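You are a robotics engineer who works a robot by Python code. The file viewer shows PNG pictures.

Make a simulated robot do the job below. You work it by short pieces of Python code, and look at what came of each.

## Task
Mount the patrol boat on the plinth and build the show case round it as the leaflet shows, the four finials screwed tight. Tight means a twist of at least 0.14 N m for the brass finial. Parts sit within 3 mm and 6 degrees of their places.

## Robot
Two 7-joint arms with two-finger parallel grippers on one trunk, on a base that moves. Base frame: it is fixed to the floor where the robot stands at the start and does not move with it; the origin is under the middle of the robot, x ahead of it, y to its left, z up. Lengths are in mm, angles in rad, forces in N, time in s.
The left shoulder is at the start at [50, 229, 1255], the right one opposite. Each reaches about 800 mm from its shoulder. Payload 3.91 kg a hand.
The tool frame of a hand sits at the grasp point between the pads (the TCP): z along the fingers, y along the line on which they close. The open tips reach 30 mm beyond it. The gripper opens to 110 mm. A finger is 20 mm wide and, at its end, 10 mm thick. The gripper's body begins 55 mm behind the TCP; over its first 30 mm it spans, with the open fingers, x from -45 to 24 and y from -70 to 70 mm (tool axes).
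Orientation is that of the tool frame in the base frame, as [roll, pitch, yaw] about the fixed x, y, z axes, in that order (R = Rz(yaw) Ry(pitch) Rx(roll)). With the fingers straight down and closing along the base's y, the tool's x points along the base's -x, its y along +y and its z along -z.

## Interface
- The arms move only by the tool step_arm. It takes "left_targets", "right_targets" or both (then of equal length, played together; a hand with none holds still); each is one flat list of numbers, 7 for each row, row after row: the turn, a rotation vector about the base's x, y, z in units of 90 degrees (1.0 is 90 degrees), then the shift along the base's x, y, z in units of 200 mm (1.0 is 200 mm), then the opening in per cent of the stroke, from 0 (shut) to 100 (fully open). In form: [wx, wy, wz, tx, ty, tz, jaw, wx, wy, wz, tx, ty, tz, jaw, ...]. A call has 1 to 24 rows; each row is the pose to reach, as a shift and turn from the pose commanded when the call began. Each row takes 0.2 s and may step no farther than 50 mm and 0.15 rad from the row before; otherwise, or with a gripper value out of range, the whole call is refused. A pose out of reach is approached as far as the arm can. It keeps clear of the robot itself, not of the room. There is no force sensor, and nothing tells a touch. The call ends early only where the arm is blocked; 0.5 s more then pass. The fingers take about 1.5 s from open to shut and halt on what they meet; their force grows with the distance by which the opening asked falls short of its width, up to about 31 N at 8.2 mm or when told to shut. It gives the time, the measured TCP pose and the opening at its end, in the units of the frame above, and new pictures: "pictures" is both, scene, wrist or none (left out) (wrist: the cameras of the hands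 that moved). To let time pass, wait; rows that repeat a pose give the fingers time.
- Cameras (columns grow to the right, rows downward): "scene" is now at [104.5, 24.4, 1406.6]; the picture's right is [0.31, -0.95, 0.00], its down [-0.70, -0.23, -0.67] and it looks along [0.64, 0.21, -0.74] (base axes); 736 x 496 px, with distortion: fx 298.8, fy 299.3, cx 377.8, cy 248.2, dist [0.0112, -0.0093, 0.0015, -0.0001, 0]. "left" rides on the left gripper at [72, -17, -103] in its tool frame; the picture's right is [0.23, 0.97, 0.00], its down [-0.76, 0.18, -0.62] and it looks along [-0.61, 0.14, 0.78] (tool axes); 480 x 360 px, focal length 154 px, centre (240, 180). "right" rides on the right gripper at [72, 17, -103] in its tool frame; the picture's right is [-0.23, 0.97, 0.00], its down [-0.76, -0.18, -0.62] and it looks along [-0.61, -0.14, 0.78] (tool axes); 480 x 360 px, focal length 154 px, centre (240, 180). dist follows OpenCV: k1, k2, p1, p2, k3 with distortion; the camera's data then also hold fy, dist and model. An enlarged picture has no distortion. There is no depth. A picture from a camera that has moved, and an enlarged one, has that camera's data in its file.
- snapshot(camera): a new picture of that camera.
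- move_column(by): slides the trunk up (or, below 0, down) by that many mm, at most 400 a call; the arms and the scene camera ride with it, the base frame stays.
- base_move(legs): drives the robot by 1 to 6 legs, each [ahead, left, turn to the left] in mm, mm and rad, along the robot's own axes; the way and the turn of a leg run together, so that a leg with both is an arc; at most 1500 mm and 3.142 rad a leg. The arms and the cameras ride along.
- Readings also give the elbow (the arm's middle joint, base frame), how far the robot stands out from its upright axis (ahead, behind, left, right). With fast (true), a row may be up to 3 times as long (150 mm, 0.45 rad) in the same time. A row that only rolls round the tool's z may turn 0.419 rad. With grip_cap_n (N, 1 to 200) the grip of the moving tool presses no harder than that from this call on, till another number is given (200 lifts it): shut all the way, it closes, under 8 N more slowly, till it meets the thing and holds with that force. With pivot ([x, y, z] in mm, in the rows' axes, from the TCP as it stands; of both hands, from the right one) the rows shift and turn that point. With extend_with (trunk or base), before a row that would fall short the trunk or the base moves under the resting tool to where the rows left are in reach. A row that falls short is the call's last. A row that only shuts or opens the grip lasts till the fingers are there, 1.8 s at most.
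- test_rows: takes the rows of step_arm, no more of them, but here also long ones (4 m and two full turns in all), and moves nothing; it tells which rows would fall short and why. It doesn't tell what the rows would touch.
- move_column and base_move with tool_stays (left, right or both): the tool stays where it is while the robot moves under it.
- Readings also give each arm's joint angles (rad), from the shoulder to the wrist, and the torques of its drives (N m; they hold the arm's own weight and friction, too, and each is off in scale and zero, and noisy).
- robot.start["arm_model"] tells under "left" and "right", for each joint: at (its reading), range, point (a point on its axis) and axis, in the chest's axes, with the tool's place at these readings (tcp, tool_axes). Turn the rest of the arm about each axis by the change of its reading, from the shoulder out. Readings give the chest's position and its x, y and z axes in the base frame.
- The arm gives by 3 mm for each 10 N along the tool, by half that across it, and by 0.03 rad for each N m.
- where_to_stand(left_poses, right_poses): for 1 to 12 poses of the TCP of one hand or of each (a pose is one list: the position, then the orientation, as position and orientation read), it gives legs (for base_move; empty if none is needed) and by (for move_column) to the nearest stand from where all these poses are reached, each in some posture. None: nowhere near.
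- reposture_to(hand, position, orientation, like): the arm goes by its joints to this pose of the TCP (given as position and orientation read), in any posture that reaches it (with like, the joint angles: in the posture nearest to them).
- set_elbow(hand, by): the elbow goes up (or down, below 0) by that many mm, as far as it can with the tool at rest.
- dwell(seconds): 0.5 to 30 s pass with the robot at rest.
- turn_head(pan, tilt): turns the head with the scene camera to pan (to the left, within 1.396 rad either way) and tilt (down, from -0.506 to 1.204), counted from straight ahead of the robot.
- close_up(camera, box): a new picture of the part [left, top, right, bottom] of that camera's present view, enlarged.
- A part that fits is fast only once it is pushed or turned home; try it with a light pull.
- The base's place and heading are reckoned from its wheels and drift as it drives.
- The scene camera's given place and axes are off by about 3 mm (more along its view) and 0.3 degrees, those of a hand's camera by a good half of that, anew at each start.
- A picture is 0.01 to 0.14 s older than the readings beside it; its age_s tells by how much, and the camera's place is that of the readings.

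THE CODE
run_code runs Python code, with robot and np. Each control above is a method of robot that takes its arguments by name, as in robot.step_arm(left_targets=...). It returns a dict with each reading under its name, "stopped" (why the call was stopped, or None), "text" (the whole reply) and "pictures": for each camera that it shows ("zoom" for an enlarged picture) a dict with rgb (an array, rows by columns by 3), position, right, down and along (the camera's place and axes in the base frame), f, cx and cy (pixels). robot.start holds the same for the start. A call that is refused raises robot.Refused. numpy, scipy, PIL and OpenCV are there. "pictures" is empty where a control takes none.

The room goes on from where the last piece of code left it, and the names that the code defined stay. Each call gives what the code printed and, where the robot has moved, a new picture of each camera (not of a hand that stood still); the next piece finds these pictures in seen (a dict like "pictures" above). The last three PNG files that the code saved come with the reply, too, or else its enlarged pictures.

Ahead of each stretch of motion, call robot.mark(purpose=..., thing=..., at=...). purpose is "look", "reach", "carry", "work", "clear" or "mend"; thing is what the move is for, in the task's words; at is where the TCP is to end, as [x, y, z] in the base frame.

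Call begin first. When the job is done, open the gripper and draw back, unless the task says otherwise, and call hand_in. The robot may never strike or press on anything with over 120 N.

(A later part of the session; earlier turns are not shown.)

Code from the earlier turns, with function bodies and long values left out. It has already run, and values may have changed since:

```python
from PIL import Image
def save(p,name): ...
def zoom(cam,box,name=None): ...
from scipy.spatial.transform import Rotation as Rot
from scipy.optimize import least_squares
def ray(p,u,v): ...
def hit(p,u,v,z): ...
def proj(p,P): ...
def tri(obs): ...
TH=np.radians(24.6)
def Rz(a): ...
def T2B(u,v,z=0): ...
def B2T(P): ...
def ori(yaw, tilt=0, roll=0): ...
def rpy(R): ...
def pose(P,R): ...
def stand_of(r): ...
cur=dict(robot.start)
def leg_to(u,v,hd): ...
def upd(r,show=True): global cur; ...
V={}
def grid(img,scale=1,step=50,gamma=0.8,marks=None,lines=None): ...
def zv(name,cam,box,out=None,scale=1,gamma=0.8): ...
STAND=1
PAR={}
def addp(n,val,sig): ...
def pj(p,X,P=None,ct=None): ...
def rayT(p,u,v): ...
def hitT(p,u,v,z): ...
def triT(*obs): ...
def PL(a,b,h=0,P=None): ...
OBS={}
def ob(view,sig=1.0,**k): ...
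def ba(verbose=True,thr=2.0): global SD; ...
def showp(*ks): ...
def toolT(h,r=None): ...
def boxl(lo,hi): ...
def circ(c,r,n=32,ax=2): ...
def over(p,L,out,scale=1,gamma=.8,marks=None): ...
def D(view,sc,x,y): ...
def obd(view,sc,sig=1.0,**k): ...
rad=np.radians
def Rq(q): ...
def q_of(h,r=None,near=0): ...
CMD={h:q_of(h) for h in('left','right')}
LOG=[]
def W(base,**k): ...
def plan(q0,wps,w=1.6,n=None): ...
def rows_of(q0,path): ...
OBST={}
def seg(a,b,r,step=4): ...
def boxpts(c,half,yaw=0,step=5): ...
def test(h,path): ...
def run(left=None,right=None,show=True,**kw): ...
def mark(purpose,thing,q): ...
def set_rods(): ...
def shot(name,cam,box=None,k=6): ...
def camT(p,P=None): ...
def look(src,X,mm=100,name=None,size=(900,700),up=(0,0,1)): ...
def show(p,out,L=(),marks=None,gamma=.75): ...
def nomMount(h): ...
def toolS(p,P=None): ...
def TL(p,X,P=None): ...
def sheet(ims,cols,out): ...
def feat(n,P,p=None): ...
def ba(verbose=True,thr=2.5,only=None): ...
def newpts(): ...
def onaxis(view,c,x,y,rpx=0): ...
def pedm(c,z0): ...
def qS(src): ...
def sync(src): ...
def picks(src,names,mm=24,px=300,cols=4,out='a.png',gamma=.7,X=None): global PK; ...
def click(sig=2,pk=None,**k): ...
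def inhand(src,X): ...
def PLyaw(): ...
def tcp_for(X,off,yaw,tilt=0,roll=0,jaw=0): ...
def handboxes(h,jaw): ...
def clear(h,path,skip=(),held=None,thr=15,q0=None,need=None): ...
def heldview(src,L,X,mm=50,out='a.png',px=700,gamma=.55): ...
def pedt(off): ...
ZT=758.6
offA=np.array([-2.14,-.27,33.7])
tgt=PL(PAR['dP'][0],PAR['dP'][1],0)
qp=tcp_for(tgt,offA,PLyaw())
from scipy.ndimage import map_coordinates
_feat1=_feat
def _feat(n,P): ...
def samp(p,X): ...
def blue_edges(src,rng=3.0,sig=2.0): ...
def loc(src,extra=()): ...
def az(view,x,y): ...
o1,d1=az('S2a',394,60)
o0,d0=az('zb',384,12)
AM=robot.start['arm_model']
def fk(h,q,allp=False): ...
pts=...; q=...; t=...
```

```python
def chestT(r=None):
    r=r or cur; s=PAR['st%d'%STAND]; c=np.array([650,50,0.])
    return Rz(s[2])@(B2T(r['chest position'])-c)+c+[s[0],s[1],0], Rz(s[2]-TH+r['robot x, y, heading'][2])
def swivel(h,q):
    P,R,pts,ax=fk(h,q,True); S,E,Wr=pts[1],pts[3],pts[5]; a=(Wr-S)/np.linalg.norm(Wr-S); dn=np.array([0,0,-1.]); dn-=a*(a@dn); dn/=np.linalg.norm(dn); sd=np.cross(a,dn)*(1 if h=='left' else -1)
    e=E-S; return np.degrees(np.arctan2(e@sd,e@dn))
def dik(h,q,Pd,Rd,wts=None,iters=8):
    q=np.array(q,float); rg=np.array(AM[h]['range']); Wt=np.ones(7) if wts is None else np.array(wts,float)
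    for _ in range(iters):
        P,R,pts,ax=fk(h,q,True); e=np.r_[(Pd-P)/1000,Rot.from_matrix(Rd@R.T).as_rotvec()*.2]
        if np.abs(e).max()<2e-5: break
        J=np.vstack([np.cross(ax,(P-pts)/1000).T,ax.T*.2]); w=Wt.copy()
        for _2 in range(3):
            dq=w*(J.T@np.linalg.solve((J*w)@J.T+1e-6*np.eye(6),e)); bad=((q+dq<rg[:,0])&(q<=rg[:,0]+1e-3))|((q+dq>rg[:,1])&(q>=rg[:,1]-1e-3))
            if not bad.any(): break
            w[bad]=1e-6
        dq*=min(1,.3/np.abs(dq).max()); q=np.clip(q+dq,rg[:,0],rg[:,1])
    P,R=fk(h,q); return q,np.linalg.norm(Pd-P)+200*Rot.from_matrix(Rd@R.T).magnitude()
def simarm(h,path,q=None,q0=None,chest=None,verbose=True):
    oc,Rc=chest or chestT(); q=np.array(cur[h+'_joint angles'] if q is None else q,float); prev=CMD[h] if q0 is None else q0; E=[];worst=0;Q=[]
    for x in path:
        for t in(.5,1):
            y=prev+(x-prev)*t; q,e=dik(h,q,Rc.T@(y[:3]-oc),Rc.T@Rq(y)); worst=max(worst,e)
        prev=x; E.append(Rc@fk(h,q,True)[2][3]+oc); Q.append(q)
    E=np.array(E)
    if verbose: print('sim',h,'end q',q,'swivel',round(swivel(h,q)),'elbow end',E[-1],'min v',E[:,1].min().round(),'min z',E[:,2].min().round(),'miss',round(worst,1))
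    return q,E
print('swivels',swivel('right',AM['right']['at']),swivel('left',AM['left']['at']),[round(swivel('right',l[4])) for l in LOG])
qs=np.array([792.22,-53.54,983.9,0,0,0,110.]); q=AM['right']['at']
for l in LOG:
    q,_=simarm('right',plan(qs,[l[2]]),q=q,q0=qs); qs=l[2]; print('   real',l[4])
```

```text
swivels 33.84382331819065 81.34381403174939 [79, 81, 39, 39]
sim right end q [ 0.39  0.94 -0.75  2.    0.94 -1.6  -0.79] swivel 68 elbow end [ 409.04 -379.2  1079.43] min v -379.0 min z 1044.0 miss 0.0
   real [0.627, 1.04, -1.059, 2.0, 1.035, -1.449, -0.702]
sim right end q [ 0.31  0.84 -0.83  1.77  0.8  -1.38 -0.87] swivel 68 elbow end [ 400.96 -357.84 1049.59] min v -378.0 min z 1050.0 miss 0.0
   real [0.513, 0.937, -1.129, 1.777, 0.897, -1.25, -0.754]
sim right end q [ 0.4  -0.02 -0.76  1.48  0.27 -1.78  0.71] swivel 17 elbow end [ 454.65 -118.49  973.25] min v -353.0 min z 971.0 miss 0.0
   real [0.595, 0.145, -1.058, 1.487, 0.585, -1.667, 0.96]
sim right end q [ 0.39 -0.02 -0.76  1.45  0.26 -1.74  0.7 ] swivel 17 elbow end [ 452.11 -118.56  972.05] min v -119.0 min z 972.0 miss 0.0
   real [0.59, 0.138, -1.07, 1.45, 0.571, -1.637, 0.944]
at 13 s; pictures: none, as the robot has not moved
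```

```python
B_=PAR['pt_pedB']; CMD['right'][:2]+=[.2,.2]
q0=CMD['right']; qgB=np.array([B_[0],B_[1],ZT+31.5,0,0,0,36])
wp=[(W(q0,dz=3,jaw=34),44),(W(q0,dz=30,jaw=36),25),W(q0,z=882,v=20,jaw=36),W(qgB,z=882,u=665,v=-150),W(qgB,z=860),W(qgB,dz=45)]
path=plan(q0,wp); OBST.pop('pedA',None); OBST['pedML']=seg(PL(12,48,5),PL(12,48,20),10)
clear('right',path)
simarm('right',path)
oc,Rc=chestT()
for dv in(40,80):
    simarm('right',plan(q0+[0,dv,0,0,0,0,0],[W(qgB,z=882,u=665,v=-150),W(qgB,z=860),qgB]),q0=q0+[0,dv,0,0,0,0,0],chest=(oc+[0,dv,0],Rc))
for X in([600,-310,795],[708,-315,800],[792,-385,860]):
    for dv in(0,60):
        simarm('right',plan(q0+[0,dv,0,0,0,0,0],[W(qgB,z=882,u=665,v=-150),W(qgB,P=X,yaw=85)]),q0=q0+[0,dv,0,0,0,0,0],chest=(oc+[0,dv,0],Rc))
```

```text
clearance right 14 rows {('plinth', 'f1'): (-2.8, 0.25), ('plinth', 'f2'): (-2.6, 0.75), ('pedML', 'f1'): (-9.2, 0.25), ('pedML', 'f2'): (-9.5, 0.25), ('pedML', 'f1b'): (-7.6, 0.25), ('pedML', 'f2b'): (-7.7, 0.25)}
sim right end q [ 0.11  1.1  -0.64  1.99  0.92 -1.34  0.68] swivel 81 elbow end [ 353.09 -408.25 1104.82] min v -410.0 min z 1001.0 miss 0.0
sim right end q [ 0.08  1.11 -0.68  1.81  0.93 -1.18  0.56] swivel 88 elbow end [ 348.41 -369.28 1105.77] min v -383.0 min z 1001.0 miss 0.0
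sim right end q [ 0.05  1.18 -0.66  1.74  1.02 -1.11  0.45] swivel 94 elbow end [ 343.94 -338.69 1123.8 ] min v -352.0 min z 1001.0 miss 0.0
sim right end q [ 0.29  1.22 -0.93  1.74  1.07 -1.06 -0.97] swivel 98 elbow end [ 367.71 -422.38 1139.25] min v -422.0 min z 1001.0 miss 0.0
sim right end q [ 0.22  1.27 -0.84  1.61  1.19 -1.   -1.17] swivel 103 elbow end [ 357.34 -368.78 1152.45] min v -369.0 min z 1001.0 miss 0.0
sim right end q [ 0.57  0.95 -0.93  1.35  1.1  -1.24 -1.18] swivel 82 elbow end [ 434.82 -380.46 1097.09] min v -382.0 min z 1001.0 miss 0.0
sim right end q [ 0.55  0.98 -0.86  1.21  1.16 -1.22 -1.38] swivel 83 elbow end [ 429.2  -326.02 1101.94] min v -333.0 min z 1001.0 miss 0.0
sim right end q [ 0.86  0.81 -0.88  0.87  1.13 -1.38 -1.54] swivel 71 elbow end [ 500.88 -350.35 1116.5 ] min v -373.0 min z 1001.0 miss 0.0
sim right end q [ 0.96  0.75 -0.85  0.54  1.11 -1.34 -1.8 ] swivel 68 elbow end [ 522.06 -278.04 1127.87] min v -328.0 min z 1001.0 miss 0.0
at 13 s; pictures: none, as the robot has not moved
```

```python
def newstand(sig=(6,6,.012)):
    global STAND
    s=PAR['st%d'%STAND].copy(); STAND+=1; addp('st%d'%STAND,s,sig)
    for h in CMD:
        j=CMD[h][6]; CMD[h]=q_of(h,near=CMD[h][3]); CMD[h][6]=j
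q0=CMD['right'].copy(); q1=W(q0,dz=3.3)
mark('clear','first pedestal',W(q0,z=882))
path=np.vstack([W(q0,dz=2.5),W(q1,jaw=34),plan(W(q1,jaw=34),[(W(q1,dz=30,jaw=36),25),W(q0,z=884,v=20,jaw=36),W(qgB,z=884,u=668,v=-150)])])
clear('right',path,skip=['plinth','pedML'],need=8)
run(right=path)
mark('reach','second pedestal',CMD['right'])
upd(robot.base_move(legs=[leg_to(280,170,0)],tool_stays='right')); newstand()
print(CMD)
path=plan(CMD['right'],[W(qgB,z=870),(W(qgB,dz=42),30)]); clear('right',path); simarm('right',path)
```

```text
clearance right 11 rows {}
right t 16.0 at [ 667.46 -150.18  885.2    -0.1    -0.     -0.32   35.8 ] err [-0.54 -0.18  1.2  -0.1  -0.   -0.32] 
   q [0.464, 0.768, -0.744, 1.888, 0.867, -1.688, 0.756] tq [9.87, 5.91, 4.04, 3.81, -0.36, -0.05, -0.21] elbow [ 439.31 -339.82 1051.8 ] chest z 1255.3
t 18.4 stopped None
left T [ 797.98  460.63 1020.2 ] rpy [3.14, -0.001, -2.711] w 110.0 q [1.314, 0.84, -1.328, 1.478, 1.396, -1.604, 0.616] elbT [ 543.53  613.52 1204.4 ]
right T [ 666.88 -150.25  885.1 ] rpy [-3.134, 0.0, -2.714] w 35.8 q [0.393, 0.97, -0.668, 1.864, 0.984, -1.56, 0.614] elbT [ 412.59 -305.7  1092.3 ]
base T [277.31 171.86] 0.32 chest z 1254.8
{'left': array([ 797.98,  460.63, 1020.2 ,    0.07,   -0.06,    0.09,  110.  ]), 'right': array([ 666.88, -150.25,  885.1 ,   -0.1 ,   -0.  ,   -0.44,   36.  ])}
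clearance right 6 rows {('pedB', 'f1'): (14.9, 6.0)}
sim right end q [ 0.01  1.3  -0.6   1.87  1.09 -1.12  0.51] swivel 98 elbow end [ 346.66 -352.74 1159.87] min v -358.0 min z 1098.0 miss 0.0
at 18 s; pictures: scene, right, left
```

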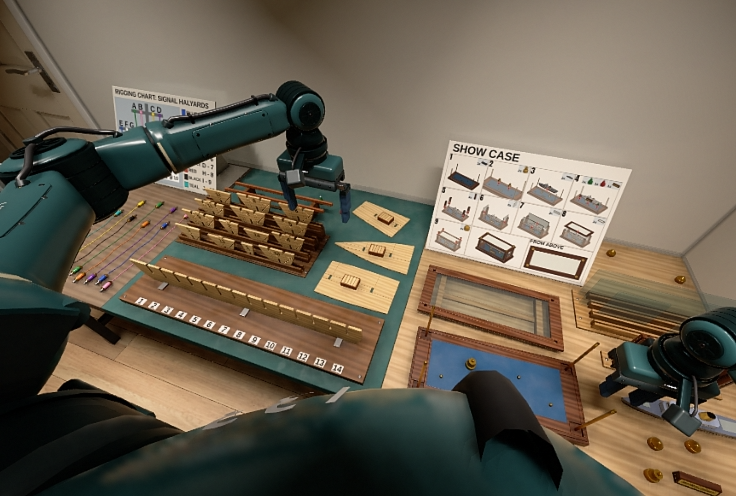

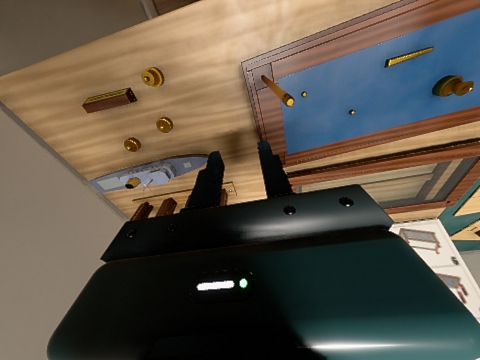

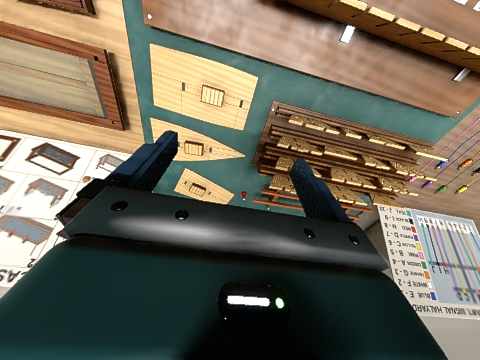

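```python
shot('R6','right'); shot('S3','scene',[230,160,736,496]); shot('L2','left')
blue_edges('R6',6); blue_edges('S3',6,1.5); loc('R6',['st2'])
PAR['pt_plNL'][:]=[597.5,-279,776]
addp('pt_pedML',PL(12.1,48.1,27.8),50)
picks('R6',['pinMR','pinNR','rodNR','pedML','pedB','fin1','fin2','bow','plNL','plNR','plFL','plFR'],px=260,mm=26)
```

```text
R6 shot 19.0 s 921.1 1440.0 1080.0
S3 shot 43.6 s 1792.8000000000002 2358.0 1638.0
L2 shot 15.3 s 921.1 1440.0 1080.0
R6 blue edges {'N': 28, 'F': 36, 'R': 14}
S3 blue edges {'N': 14, 'F': 40, 'L': 19, 'R': 20}
shot corr [ 1.07 -1.02 -0.07] [-1.37 -1.61 -1.43] sd [0.38 0.3  0.37]
at 18 s; pictures: a.png
```

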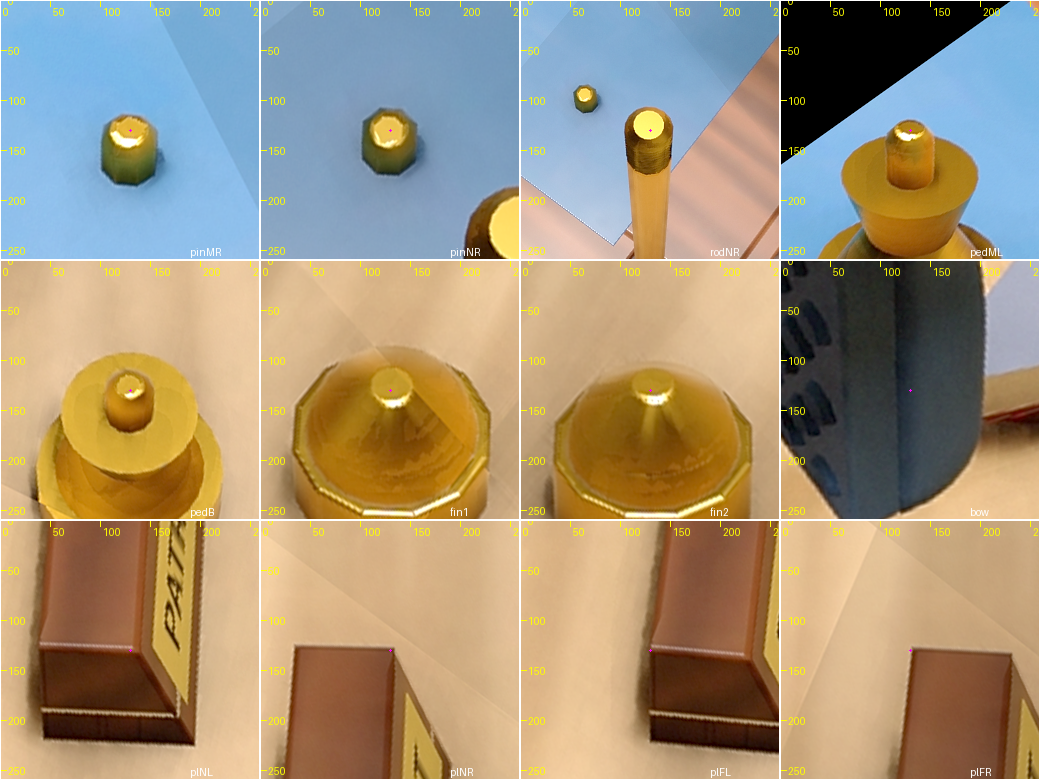

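```python
click(2,pinMR=(130,128),pinNR=(389,130),rodNR=(648,125),pedML=(909,130),pedB=(128,385),fin1=(391,385),fin2=(653,385),plNL=(139,648),plNR=(393,647),plFL=(651,647),plFR=(913,648))
ba(); showp('st2','m_right','m_scene','pl','dR','pt_pedB','pt_pedML','pt_plNL','pt_plNR','pt_plFL','pt_plFR'); print(PL(*PAR['dP'][:2]))
sync('R6'); B_=PAR['pt_pedB']; ZT=PAR['pl'][3]-24.2; print(ZT)
qgB=np.array([B_[0],B_[1],ZT+31.2,0,0,0,36])
path=plan(CMD['right'],[W(qgB,z=862),(W(qgB,dz=20),35),(qgB,15)]); clear('right',path,skip=['pedB'],need=5)
mark('reach','second pedestal',qgB)
run(right=np.vstack([path,W(qgB,jaw=0)]))
shot('R7','right'); blue_edges('R7'); addp('w_right_%s'%cur['time_s'],[18.6],.4)
picks('R7',['pedB','fin1','fin2','bow','plNL','plNR','plFL','tippn'],px=260,mm=26)
```

```text
res zs cornNL [-0.36  7.67]
res s1a blueNL [-2.72  0.28]
st2 [ 0.6225 -1.2868  0.0004] +- [0.731 0.709 0.002]
m_right [-0.0028 -0.9712 -0.6376  0.0007 -0.0004  0.0013] +- [0.193 0.274 0.592 0.001 0.001 0.001]
m_scene [ 0.2386 -1.4491 -0.2657  0.0016 -0.     -0.0072] +- [0.978 1.053 1.115 0.002 0.001 0.001]
pl [663.1977  37.881    0.0685 783.0434] +- [0.389 0.345 0.001 0.684]
dR [ 55.8591 146.0457 120.6124] +- [0.171 0.261 0.379]
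pt_pedB [ 588.641  -239.1187  786.7899] +- [0.461 0.469 0.761]
pt_pedML [671.8697  86.7538 810.783 ] +- [13.198 37.401 30.454]
pt_plNL [ 596.6679 -278.5621  776.0229] +- [0.524 0.825 1.227]
pt_plNR [ 594.7009 -341.9347  776.2384] +- [0.549 0.742 0.88 ]
pt_plFL [ 606.5868 -278.9501  776.0341] +- [0.495 0.641 0.896]
pt_plFR [ 604.4466 -342.4065  776.0055] +- [0.548 0.752 0.89 ]
[671.97  86.64 783.04]
sync right seen [ 667.53 -149.47  885.25    0.1    -0.08   -0.36   36.  ] minus cmd [ 0.64  0.78  0.15  0.2  -0.08  0.08]
758.8433674051811
clearance right 8 rows {('plate', 'f2'): (9.7, 8.0), ('plate', 'f2b'): (5.6, 8.0)}
right t 21.0 at [ 589.11 -239.45  790.6    -0.13   -0.      0.03   19.  ] err [ 0.47 -0.33  0.56 -0.13 -0.    0.03] 
   q [0.024, 1.176, -0.642, 1.752, 1.012, -1.1, 0.459] tq [5.09, 12.35, 4.02, 2.71, -0.05, -0.02, -0.22] elbow [ 348.07 -338.52 1126.2 ] chest z 1254.8
R7 shot 14.2 s 921.1 1440.0 1080.0
R7 blue edges {'N': 7, 'F': 11, 'R': 10}
at 21 s; pictures: scene, right, a.png
```

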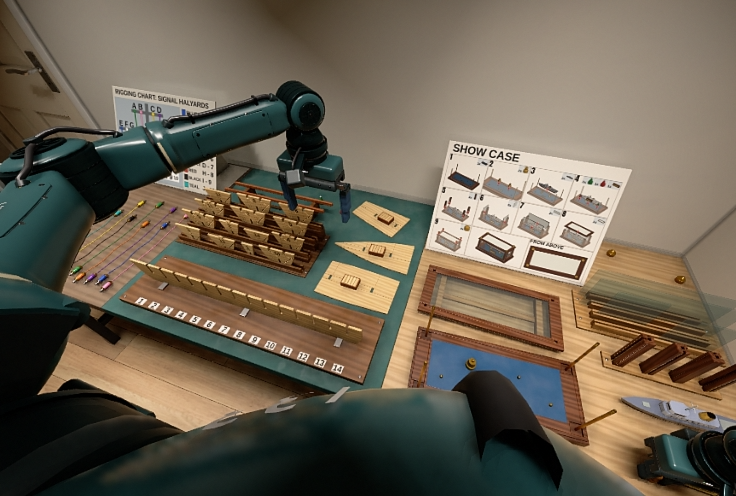

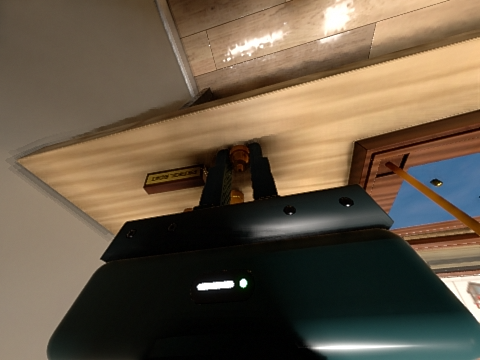

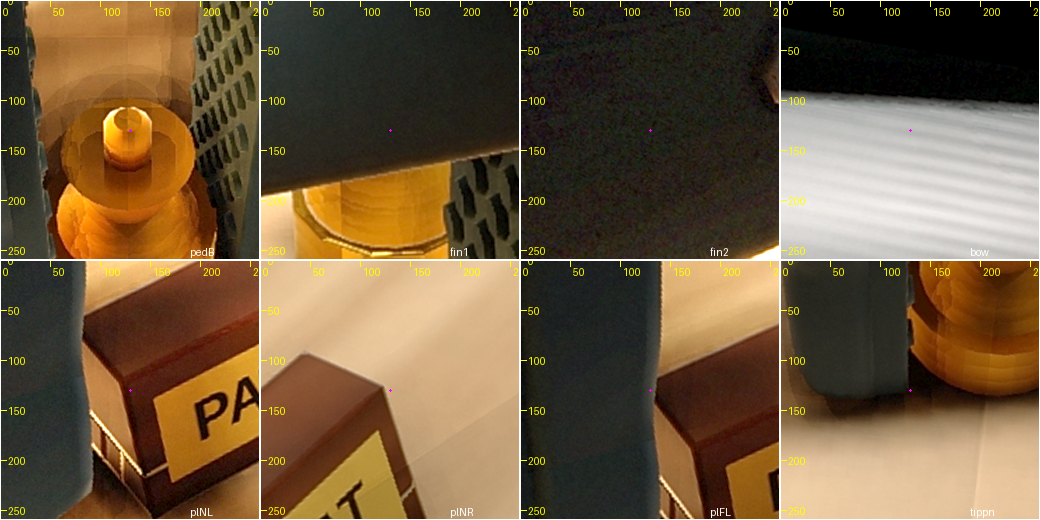

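```python
click(2.5,plNL=(126,381),plNR=(384,385))
loc('R7'); print(qS('R7')-CMD['right'])
X=hitT('R7_pedB',127,117,PAR['pt_pedB'][2]); offB=inhand('R7',X)+[0,0,27.8]; print(X,offB)
q0=CMD['right'].copy(); tgt=PL(PAR['dP'][0],-PAR['dP'][1],0); qp=tcp_for(tgt,offB,PLyaw())
OBST.pop('pedB')
path=plan(q0,[(W(q0,dz=25),25),W(q0,z=880,u=660,v=-175),W(qp,z=880,v=-50),W(qp,dz=40),(W(qp,dz=11),20)])
clear('right',path,skip=['plinth','plate'],held=([-11,-10,5],[11,10,33]),need=8)
mark('carry','second pedestal',qp)
run(right=path)
shot('R8','right'); blue_edges('R8'); loc('R8'); print(qS('R8')-CMD['right'])
heldview('R8',pedt(offB),[0,0,20],45,'b.png',500)
picks('R8',['pinNL','pinNR','pedML'],px=240,mm=20)
```

```text
shot corr [-0.69 -0.22 -0.22] [ 0.11  0.66 -0.18] sd [0.26 0.3  0.21]
[ 0.81  0.06  0.13  0.19 -0.14  0.08  0.  ]
[ 589.29 -239.04  786.79] [ 0.15  0.02 31.19]
clearance right 11 rows {}
right t 23.6 at [679.47  -7.97 826.     3.59   0.06  -0.09  19.  ] err [ 0.78  1.27  0.77 -0.33  0.06 -0.09] 
   q [0.471, 0.579, -0.874, 1.719, 0.721, -1.599, 0.738] tq [10.37, 4.5, 3.98, 4.99, -0.18, 0.03, -0.23] elbow [ 461.48 -215.24 1022.3 ] chest z 1254.8
R8 shot 13.5 s 921.1 1440.0 1080.0
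R8 blue edges {'N': 39, 'F': 29, 'L': 17, 'R': 20}
shot corr [-0.24 -0.47  0.8 ] [0.07 0.4  0.8 ] sd [0.23 0.3  0.13]
[-0.24  1.07  0.64 -0.19  0.04 -0.07  0.  ]
at 24 s; pictures: scene, right, b.png, a.png
```

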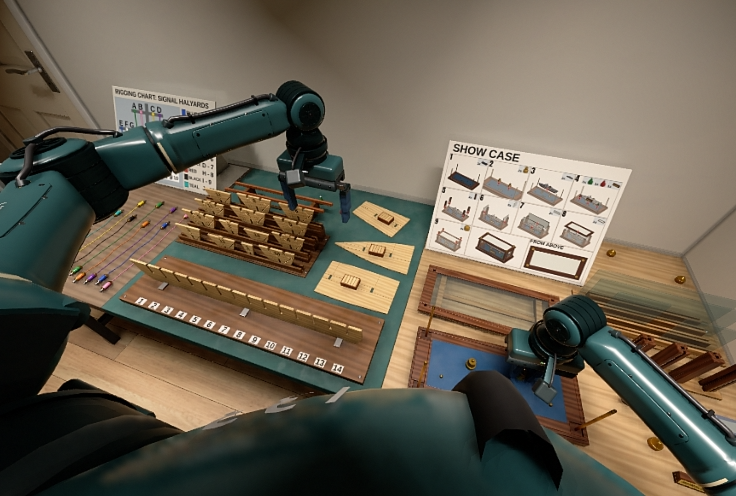

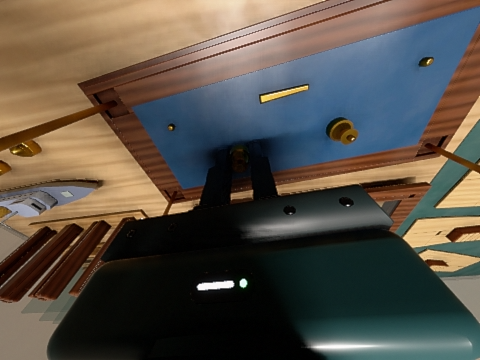

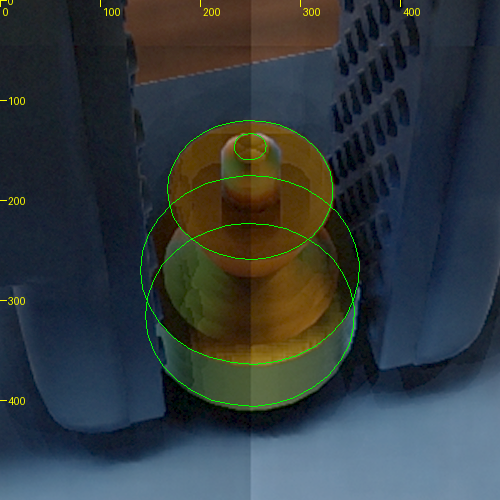

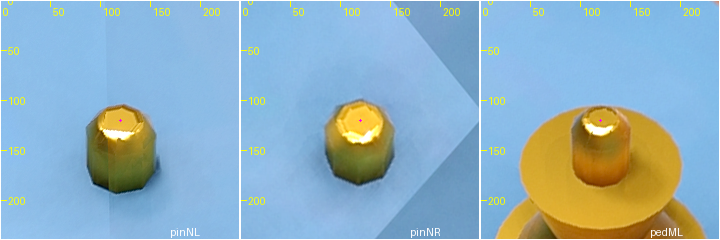

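```python
click(2,pinNL=(119,120),pinNR=(359,120),pedML=(600,119))
sync('R8'); mark('work','second pedestal onto its peg',qp)
run(right=[W(qp,dz=8),W(qp,dz=6),W(qp,dz=3),W(qp,dz=0),W(qp,dz=-2),W(qp,dz=-3.5)])
shot('R9','right'); blue_edges('R9'); loc('R9'); print('foot',TL('R9',offB)-tgt)
heldview('R9',pedt(offB),[0,0,20],45,'a.png',400)
show(look('R1',[710,-315,785],270,'bR1',(1200,450),up=(1,0,0)),'b.png')
show(look('R6',[710,-315,785],270,'bR6',(1200,500),up=(1,0,0)),'c.png')
```

```text
sync right seen [678.45  -8.17 825.87   3.74   0.04  -0.07   0.  ] minus cmd [-0.24  1.07  0.64 -0.19  0.04 -0.07]
right t 25.1 at [680.57 -11.1  814.9    4.22  -0.06   0.15  19.  ] err [ 1.87 -1.87  4.17  0.3  -0.06  0.15] 
   q [0.463, 0.572, -0.881, 1.684, 0.712, -1.566, 0.714] tq [7.91, 4.26, 2.96, 1.58, -0.93, 0.38, -0.26] elbow [ 458.01 -211.78 1021.4 ] chest z 1256.7
R9 shot 18.0 s 921.1 1440.0 1080.0
R9 blue edges {'N': 38, 'F': 30, 'L': 13}
shot corr [-0.37  1.62 -1.02] [1.01 1.8  0.99] sd [0.28 0.31 0.24]
foot [ 0.22 -0.32  0.23]
at 25 s; pictures: scene, right, a.png, b.png, c.png
```

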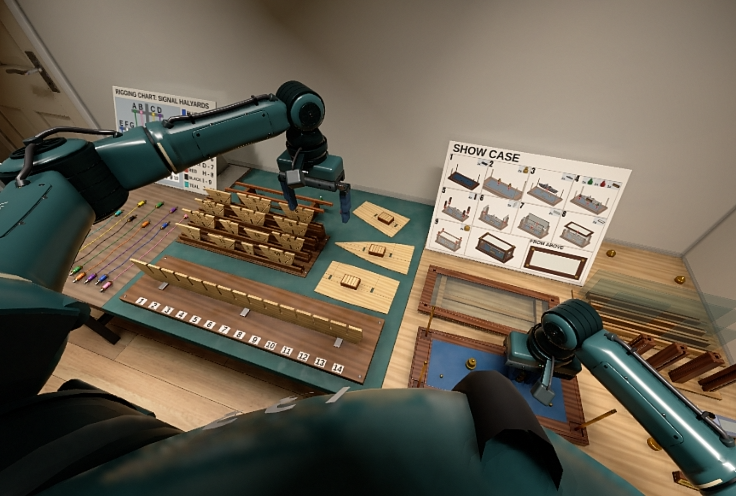

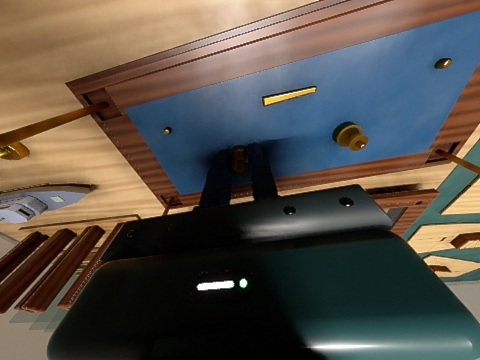

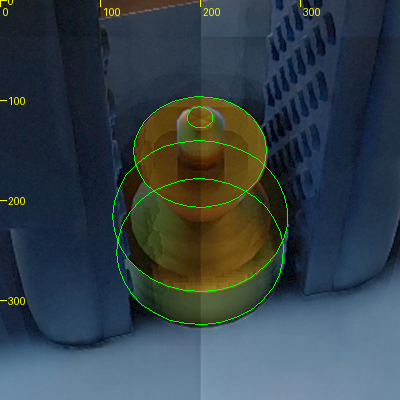

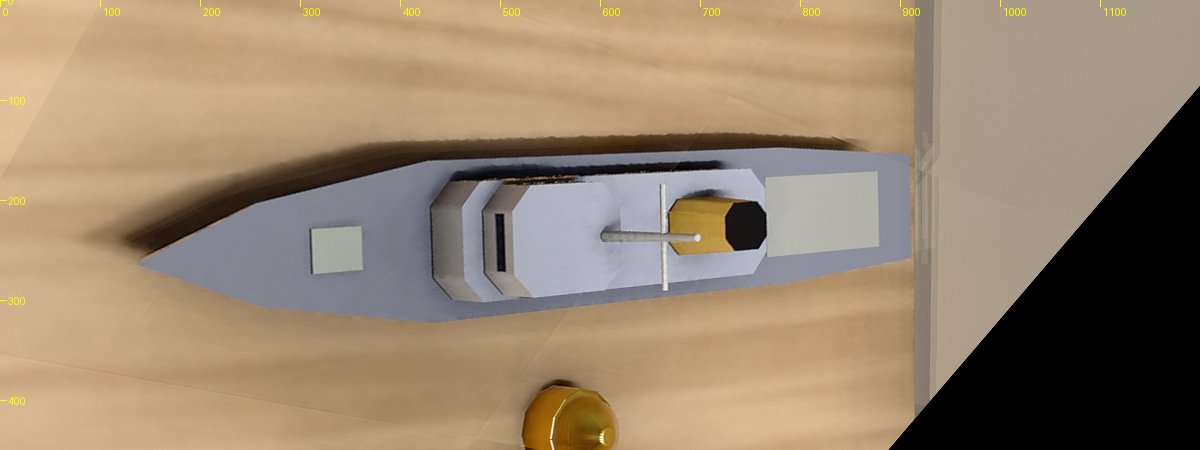

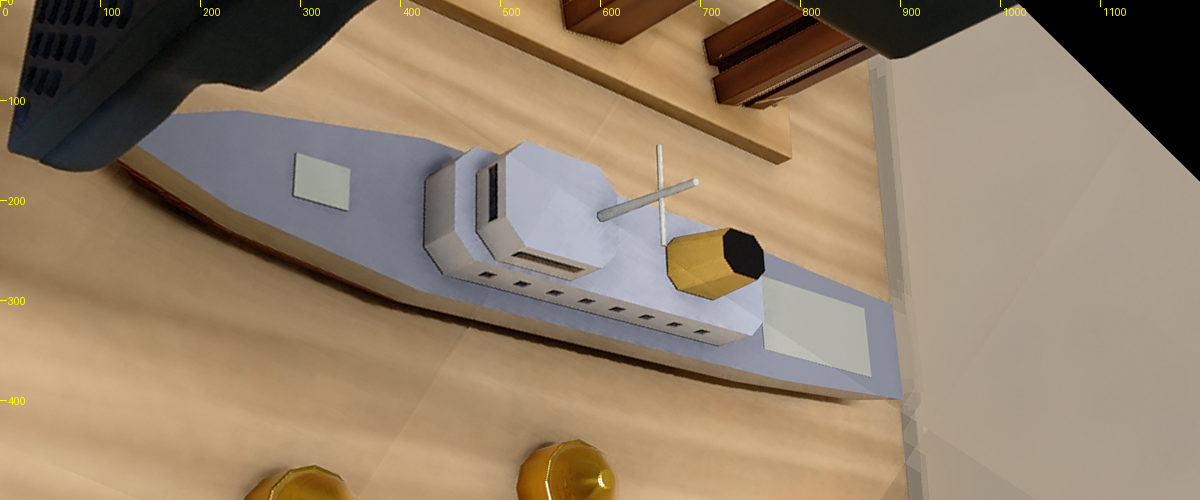

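```python
ob('bR1',1.5,bow=(138,264),stF=(910,155),stN=(910,258),shF=(428,161),shN=(432,323),hFL=(311,229),hFR=(361,226),hNR=(363,270),hNL=(313,274),pFR=(878,171),pNR=(879,246),mast=(697,238),yardF=(663,185))
ob('bR6',1.5,stF=(891,304),stN=(902,399),hFL=(297,152),hFR=(350,168),hNR=(348,211),hNL=(294,196),pFR=(864,308),pNR=(871,376),mast=(695,182),yardF=(659,146),shF=(425,139))
del OBS[('bR1','shN')]
newpts(); ba(); showp(*['pt_'+n for n in'bow stF stN shF hFL hFR hNR hNL pFR pNR mast yardF pedML'.split()])
show(look('R9',[708,-290,785],230,'bR9',(1000,600)),'a.png')
show(look('S3',[708,-315,785],270,'bS3',(1200,500),up=(1,0,0)),'b.png')
zoom('scene',[500,150,620,235],'c.png')
```

```text
res zs cornNL [-0.37  7.64]
res s1a blueNL [-2.72  0.3 ]
pt_bow [ 704.3105 -202.0218  781.4874] +- [0.44  0.412 0.697]
pt_stF [ 727.1583 -430.8092  781.3986] +- [0.743 1.641 1.312]
pt_stN [ 699.3492 -431.9914  780.9729] +- [0.701 1.692 1.344]
pt_shF [ 723.9971 -269.4416  780.7856] +- [0.566 0.752 1.032]
pt_hFL [ 710.2551 -239.6057  782.0082] +- [0.522 0.639 0.985]
pt_hFR [ 710.6622 -251.3408  782.2402] +- [0.533 0.682 1.004]
pt_hNR [ 701.7004 -251.995   781.8312] +- [0.524 0.689 1.015]
pt_hNL [ 701.2779 -240.1864  781.6256] +- [0.514 0.644 0.995]
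pt_pFR [ 722.7567 -417.7118  781.227 ] +- [0.72  1.559 1.293]
pt_pNR [ 702.933  -417.8571  781.5532] +- [0.69  1.588 1.311]
pt_mast [ 708.2323 -302.8346  826.7734] +- [0.56  0.849 0.921]
pt_yardF [ 719.0106 -301.4896  818.2711] +- [0.574 0.847 0.942]
pt_pedML [671.8264  86.7681 810.9552] +- [0.577 0.768 0.987]
at 25 s; pictures: a.png, b.png, c.png
```

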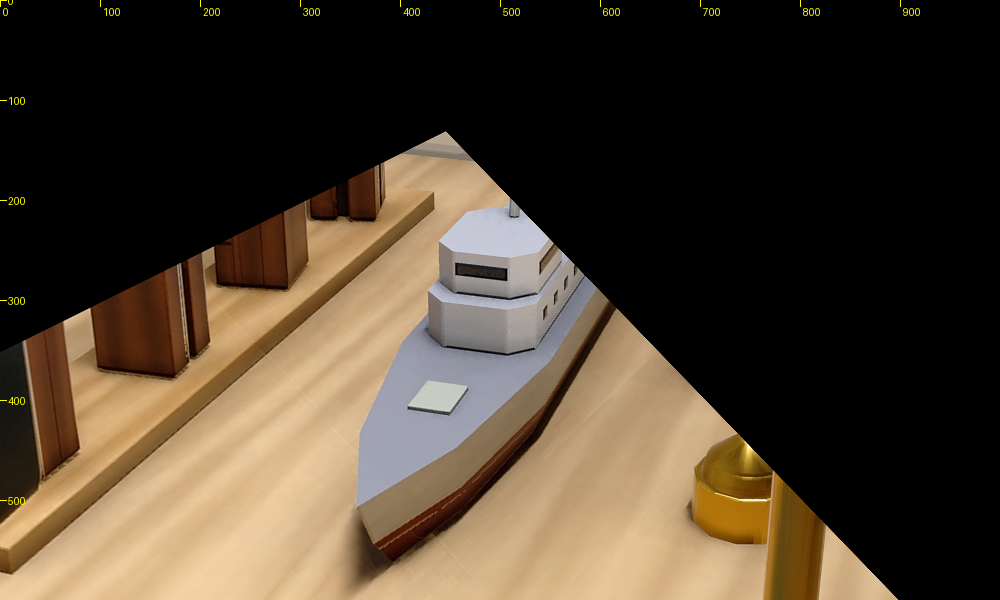

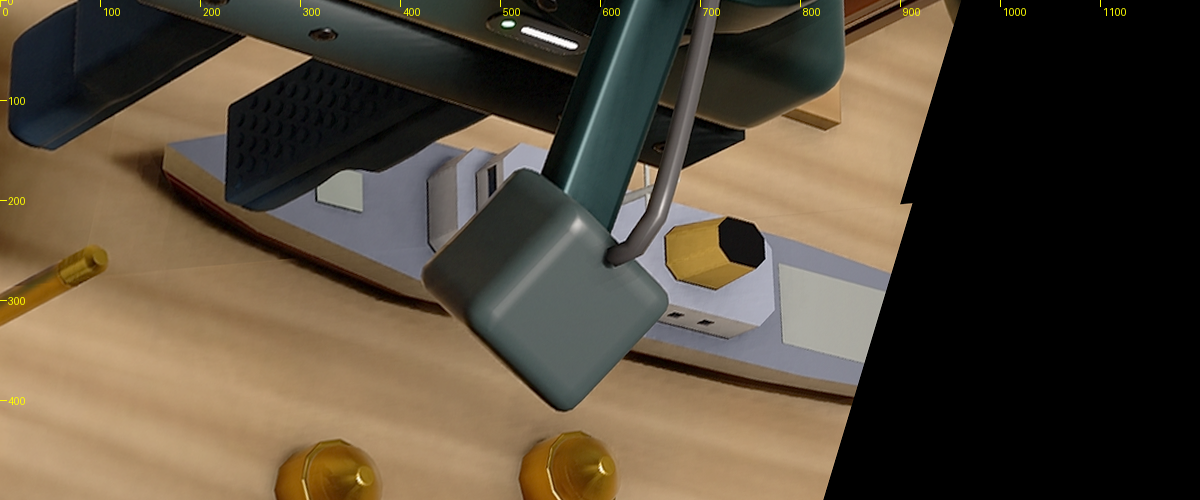

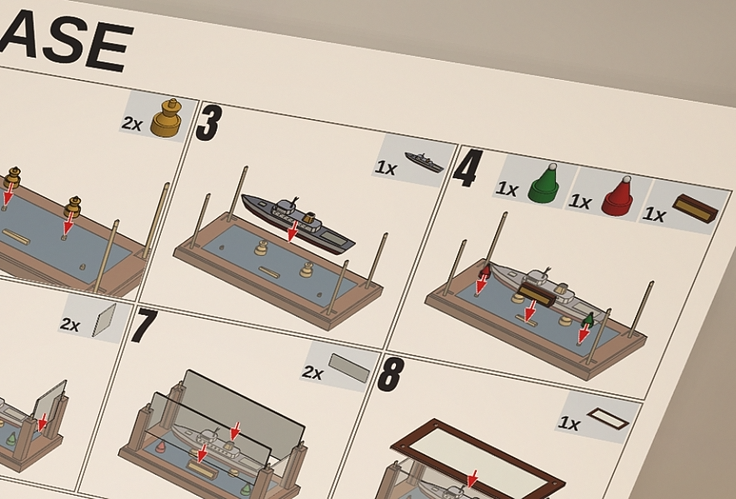

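```python
z=zoom('scene',[490,150,610,231]); 
Image.fromarray(z['rgb']).save('a.png')
V['leaf']=dict(z,cam='scene',stand=STAND,shot=('scene',cur['time_s']))
Image.fromarray(z['rgb'][140:345,215:475]).resize((1300,1025),Image.BICUBIC).save('b.png')
```

```text
at 25 s; pictures: a.png, b.png
```

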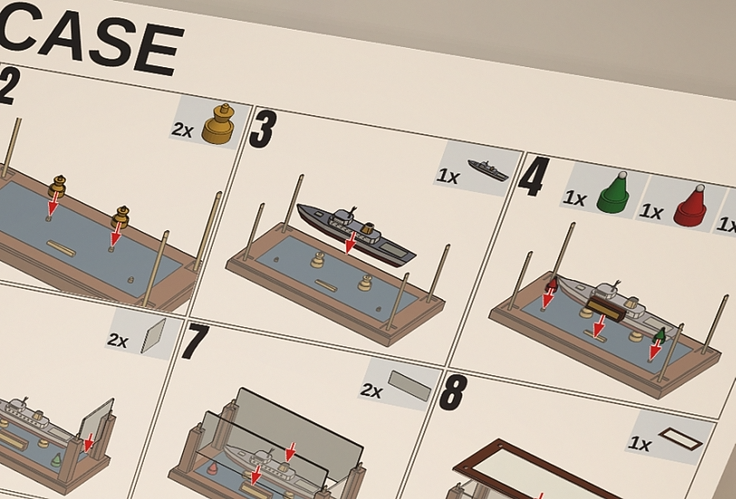

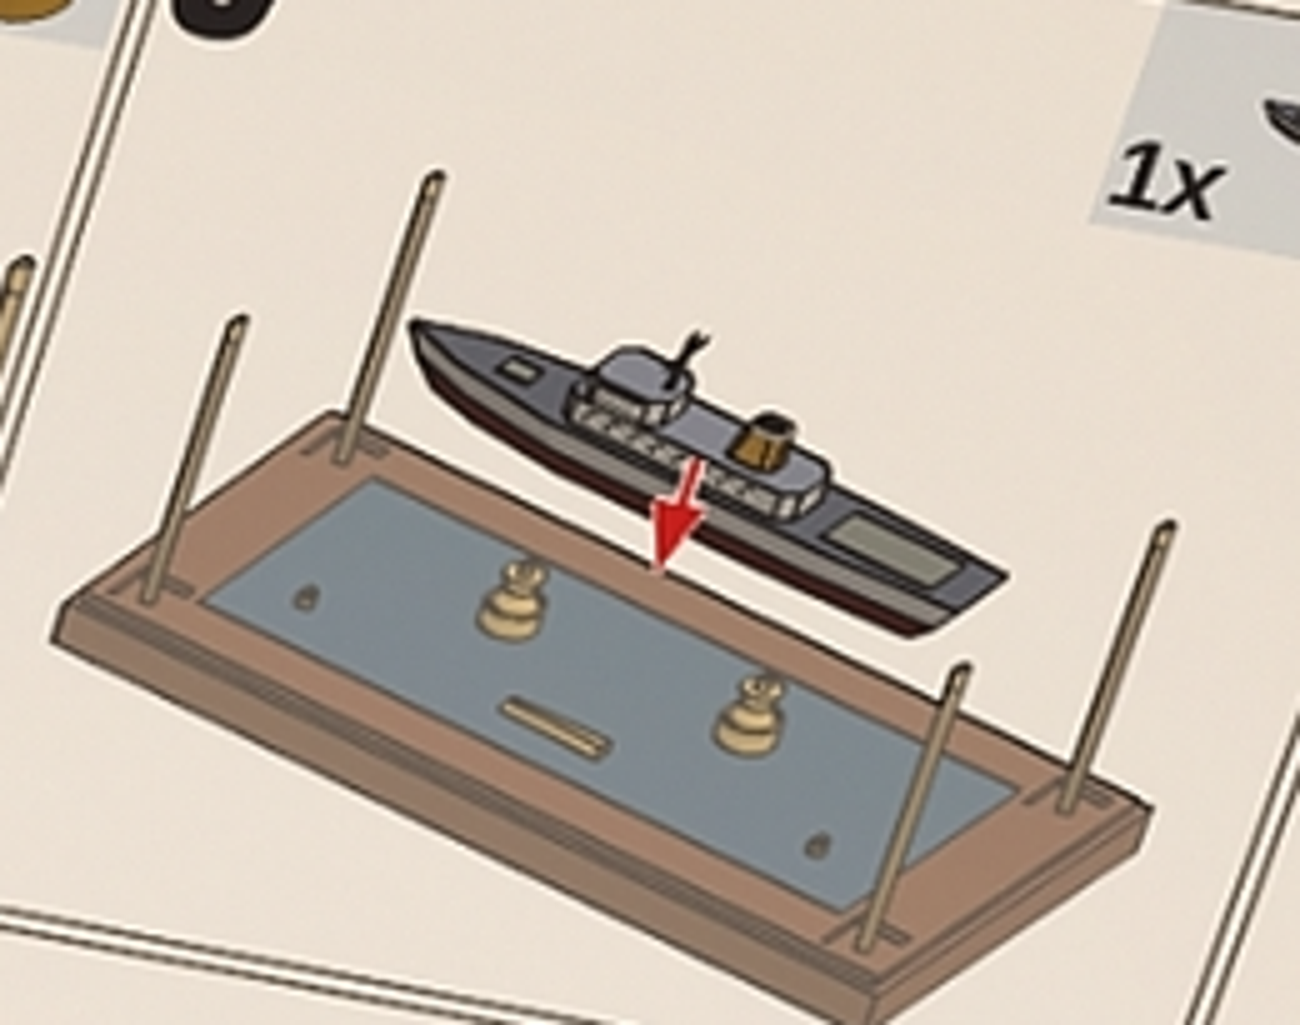

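```python
pts=[((-56,146,120.6),(237,322)),((56,146,120.6),(433,178)),((56,-146,120.6),(1165,528)),((-56,-146,120.6),(961,670)),((-50,131,0),(203,604)),((50,131,0),(375,476)),((50,-131,0),(1020,790)),((-50,-131,0),(840,913)),((-26,104,3),(307,599)),((-26,-104,3),(818,846)),((-56,146,-4),(149,600)),((56,146,-4),(343,459)),((56,-146,-4),(1066,808)),((-56,-146,-4),(865,944))]
X=np.array([p[0] for p in pts],float)/100;U=np.array([p[1] for p in pts],float)/1000
def pm(m,X): X=np.c_[X,np.ones(len(X))]; return np.c_[X@m[:4],X@m[4:8]]/(X[:,:3]@m[8:]+1)[:,None]
m=least_squares(lambda m:(pm(m,X)-U).ravel(),np.r_[np.linalg.lstsq(np.c_[X,np.ones(len(X))],U,rcond=None)[0].T.ravel(),0,0,0]).x
print((pm(m,X)-U).ravel()*1000)
for n,a,uv in(('bow',12,(414,324)),('stF',26,(1006,576)),('stN',-2,(957,611)),('hatch',12,(520,371)),('mast',12,(699,335))):
    print(n,least_squares(lambda y:(pm(m,np.array([[a,y[0],y[1]]])/100)[0]*1000-uv),[0,80]).x)
```

```text
[ 0.01  0.46  0.53 -0.81  0.24  0.04 -0.85  0.57 -3.   -1.6  -2.1   0.87  0.38 -1.    0.78 -0.62  2.22 -1.32  1.37 -1.77  1.51  1.05  0.63  1.46 -0.62  0.39
 -1.09  2.28]
bow [115.72  97.22]
stF [-111.7    98.17]
stN [-112.3    98.75]
hatch [73.4  98.73]
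mast [ 15.4  144.93]
at 25 s; pictures: none, as the robot has not moved
```

```python
def boatframe():
    b=PAR['pt_bow']; s=(PAR['pt_stF']+PAR['pt_stN'])/2; d=b-s; return (b+s)/2,np.degrees(np.arctan2(d[1],d[0]))-90
bc,by=boatframe(); print(bc,by)
for n,uv in dict(dhN1=('bR6',443,273),dhN2=('bR6',717,345)).items(): print(n,Rz(-rad(by))@(hitT(*uv,781.2)-bc))
OBST['pedMR']=seg(PL(12,-48,5),PL(12,-48,20),10)
OBST['wall']=boxpts([800,-467,1000],[450,.1,260],0,15)
q0=CMD['right'].copy(); q1=W(q0,dz=3.5)
qb=np.array([*(bc+Rz(rad(by))@[0,-5,0]),90+by,0,0,46]); qb[2]=781.2+31.5
p1=np.vstack([W(q0,dz=2.5),W(q1,jaw=34)])
path=plan(W(q1,jaw=34),[(W(q1,dz=30,jaw=36),25),W(q0,z=886,v=-45,jaw=38,yaw=15),W(qb,z=886,u=690,v=-200,yaw=65),W(qb,z=880),(W(qb,dz=20),30),(qb,15)])
clear('right',path,skip=['plinth','pedMR','boat'],need=8,q0=W(q1,jaw=34)); simarm('right',path)
mark('reach','patrol boat',qb)
run(right=np.vstack([p1,path]))
shot('R10','right'); loc('R10') if 0 else None
picks('R10',['stF','stN','pFR','pNR','mast','yardF','fin1','fin2','plNL','plNR','plFL','plFR'],px=260,mm=20)
```

```text
[ 708.78 -316.71  781.34] 2.232779348976763
dhN1 [-12.04  41.87  -0.14]
dhN2 [-12.24 -39.62  -0.14]
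clearance right 18 rows {('posts', 'body'): (14.2, 16.5), ('fin2', 'f1'): (6.6, 18.0)}
Traceback (most recent call last):
  File "code45", line 11, in <module>
    clear('right',path,skip=['plinth','pedMR','boat'],need=8,q0=W(q1,jaw=34)); simarm('right',path)
    ~~~~~^^^^^^^^^^^^^^^^^^^^^^^^^^^^^^^^^^^^^^^^^^^^^^^^^^^^^^^^^^^^^^^^^^^^
  File "code30", line 10, in clear
    if need is not None and m<need: raise RuntimeError('too near')
                                    ^^^^^^^^^^^^^^^^^^^^^^^^^^^^^^
RuntimeError: too near
at 25 s; pictures: none, as the robot has not moved
```

```python
qb[6]=40
path=plan(W(q1,jaw=34),[(W(q1,dz=30,jaw=36),25),W(q0,z=886,v=-45,jaw=38,yaw=15),W(qb,z=886,u=690,v=-200,yaw=65),W(qb,z=880),(W(qb,dz=20),30),(qb,15)])
clear('right',path,skip=['plinth','pedMR','boat'],need=8,q0=W(q1,jaw=34)); simarm('right',path)
mark('clear','second pedestal',W(q0,z=886))
run(right=np.vstack([p1,path[:3]]),show=False) if 0 else None
mark('reach','patrol boat',qb)
run(right=np.vstack([p1,path]))
shot('R10','right')
picks('R10',['stF','stN','pFR','pNR','mast','yardF','fin1','fin2','plNL','plNR','plFL','plFR'],px=260,mm=20)
```

```text
clearance right 18 rows {('posts', 'body'): (14.2, 16.5), ('fin2', 'f1'): (9.1, 18.0)}
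sim right end q [ 0.55  1.03 -0.85  1.18  1.21 -1.21 -1.57] swivel 85 elbow end [ 430.54 -314.71 1115.84] min v -334.0 min z 1023.0 miss 0.0
right t 29.6 at [ 710.35 -322.01  812.     92.46   -0.11    0.03   39.5 ] err [ 1.37 -0.31 -0.7   0.23 -0.11  0.03] 
   q [0.543, 1.018, -0.827, 1.18, 1.194, -1.222, -1.574] tq [10.03, 11.89, 4.42, 1.96, -0.36, 0.02, -0.18] elbow [ 430.3  -314.36 1111.7 ] chest z 1255.3
R10 shot 14.7 s 921.1 1440.0 1080.0
at 30 s; pictures: scene, right, a.png
```

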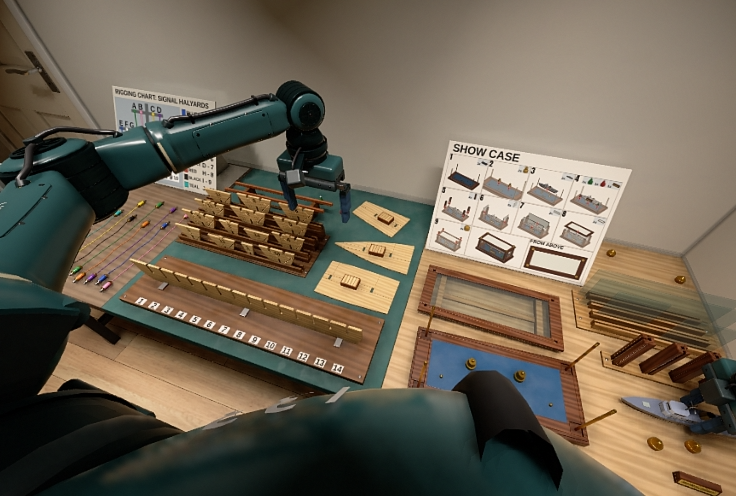

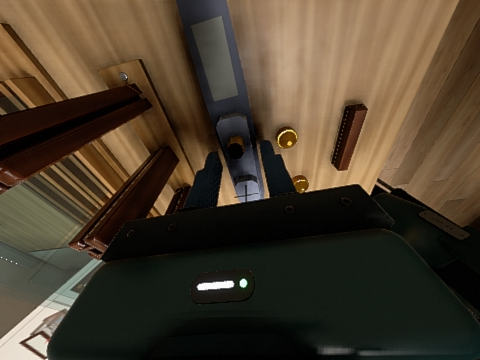

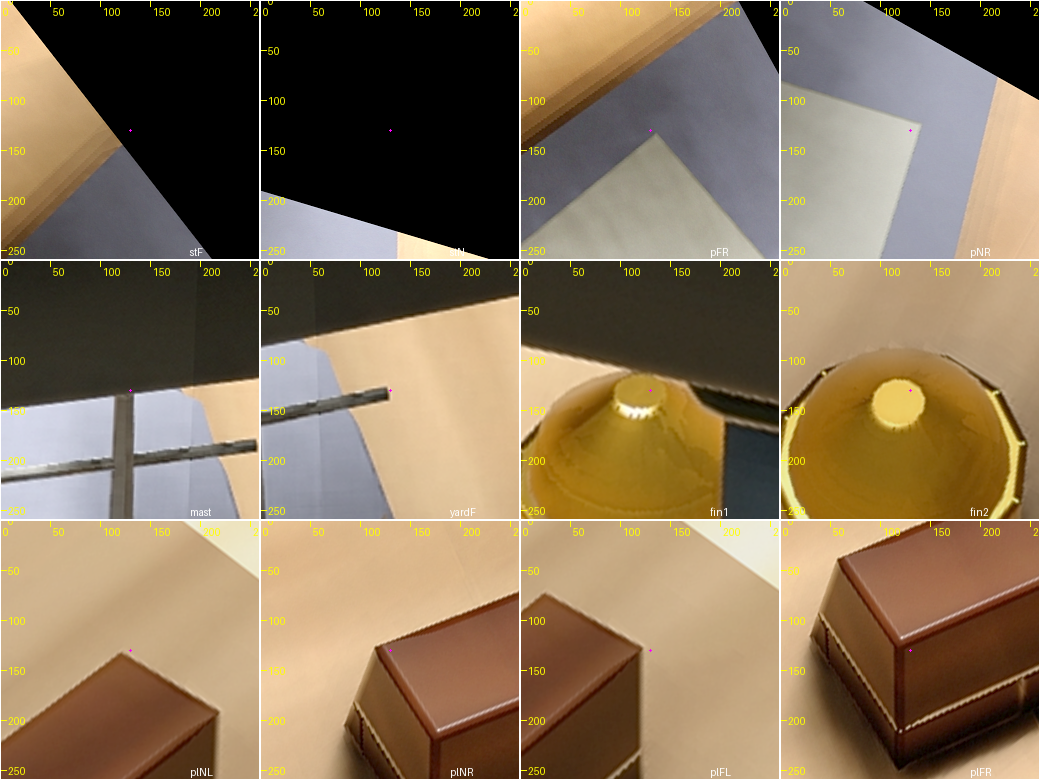

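```python
click(2.5,pFR=(656,134),pNR=(921,124),yardF=(388,393),fin1=(640,393),fin2=(898,404))
click(3,plNL=(122,653),plNR=(378,648),plFL=(642,648),plFR=(899,642))
ba(); showp(*['pt_'+n for n in'bow stF stN pFR pNR yardF fin1 fin2 plNL plNR plFL plFR'.split()]); print(qS('R10'),qS('R10')-CMD['right'])
for n in('pFR','pNR','yardF','bow'): print(n,inhand('R10',PAR['pt_'+n]))
run(right=[W(CMD['right'],jaw=0)])
shot('R11','right')
picks('R11',['pFR','pNR','yardF','fin2','plNL','plNR','plFL','plFR'],px=260,mm=20)
show(look('R11',bc+[0,-50,0],130,'bR11',(700,800),up=(0,1,0)),'b.png')
```

```text
res zs cornNL [-0.38  7.69]
res s1a blueNL [-2.72  0.31]
pt_bow [ 704.313  -202.0798  781.3962] +- [0.426 0.404 0.654]
pt_stF [ 727.1216 -430.8478  781.4064] +- [0.718 1.596 1.263]
pt_stN [ 699.3102 -432.0238  780.9835] +- [0.679 1.645 1.292]
pt_pFR [ 722.6043 -417.0976  781.7039] +- [0.612 0.712 0.804]
pt_pNR [ 702.8322 -417.8553  781.5891] +- [0.599 0.705 0.8  ]
pt_yardF [ 719.0664 -301.4311  818.3704] +- [0.492 0.528 0.633]
pt_fin1 [ 644.0075 -257.0526  777.8493] +- [0.437 0.441 0.642]
pt_fin2 [ 660.6269 -323.3753  777.6531] +- [0.495 0.525 0.642]
pt_plNL [ 596.8072 -278.4459  776.1726] +- [0.48  0.493 0.652]
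pt_plNR [ 594.8119 -341.9982  776.1061] +- [0.523 0.561 0.646]
pt_plFL [ 606.6861 -278.814   776.1526] +- [0.473 0.495 0.653]
pt_plFR [ 604.4968 -342.2386  776.1829] +- [0.522 0.56  0.655]
[ 709.55 -322.62  812.46   92.62   -0.08    0.1    40.  ] [ 0.58 -0.91 -0.24  0.39 -0.08  0.1   0.  ]
pFR [94.93 -8.77 30.88]
pNR [94.78 11.02 31.03]
yardF [-20.72 -10.46  -5.96]
bow [-120.7    -0.34   30.88]
right t 30.3 at [ 710.48 -321.86  811.9    92.48   -0.11    0.03   24.2 ] err [ 1.5  -0.15 -0.8   0.25 -0.11  0.03] 
   q [0.543, 1.018, -0.827, 1.18, 1.192, -1.222, -1.574] tq [10.41, 12.45, 4.4, 2.05, -0.28, -0.01, -0.19] elbow [ 430.3  -314.36 1111.7 ] chest z 1255.3
R11 shot 14.6 s 921.1 1440.0 1080.0
at 30 s; pictures: scene, right, a.png, b.png
```

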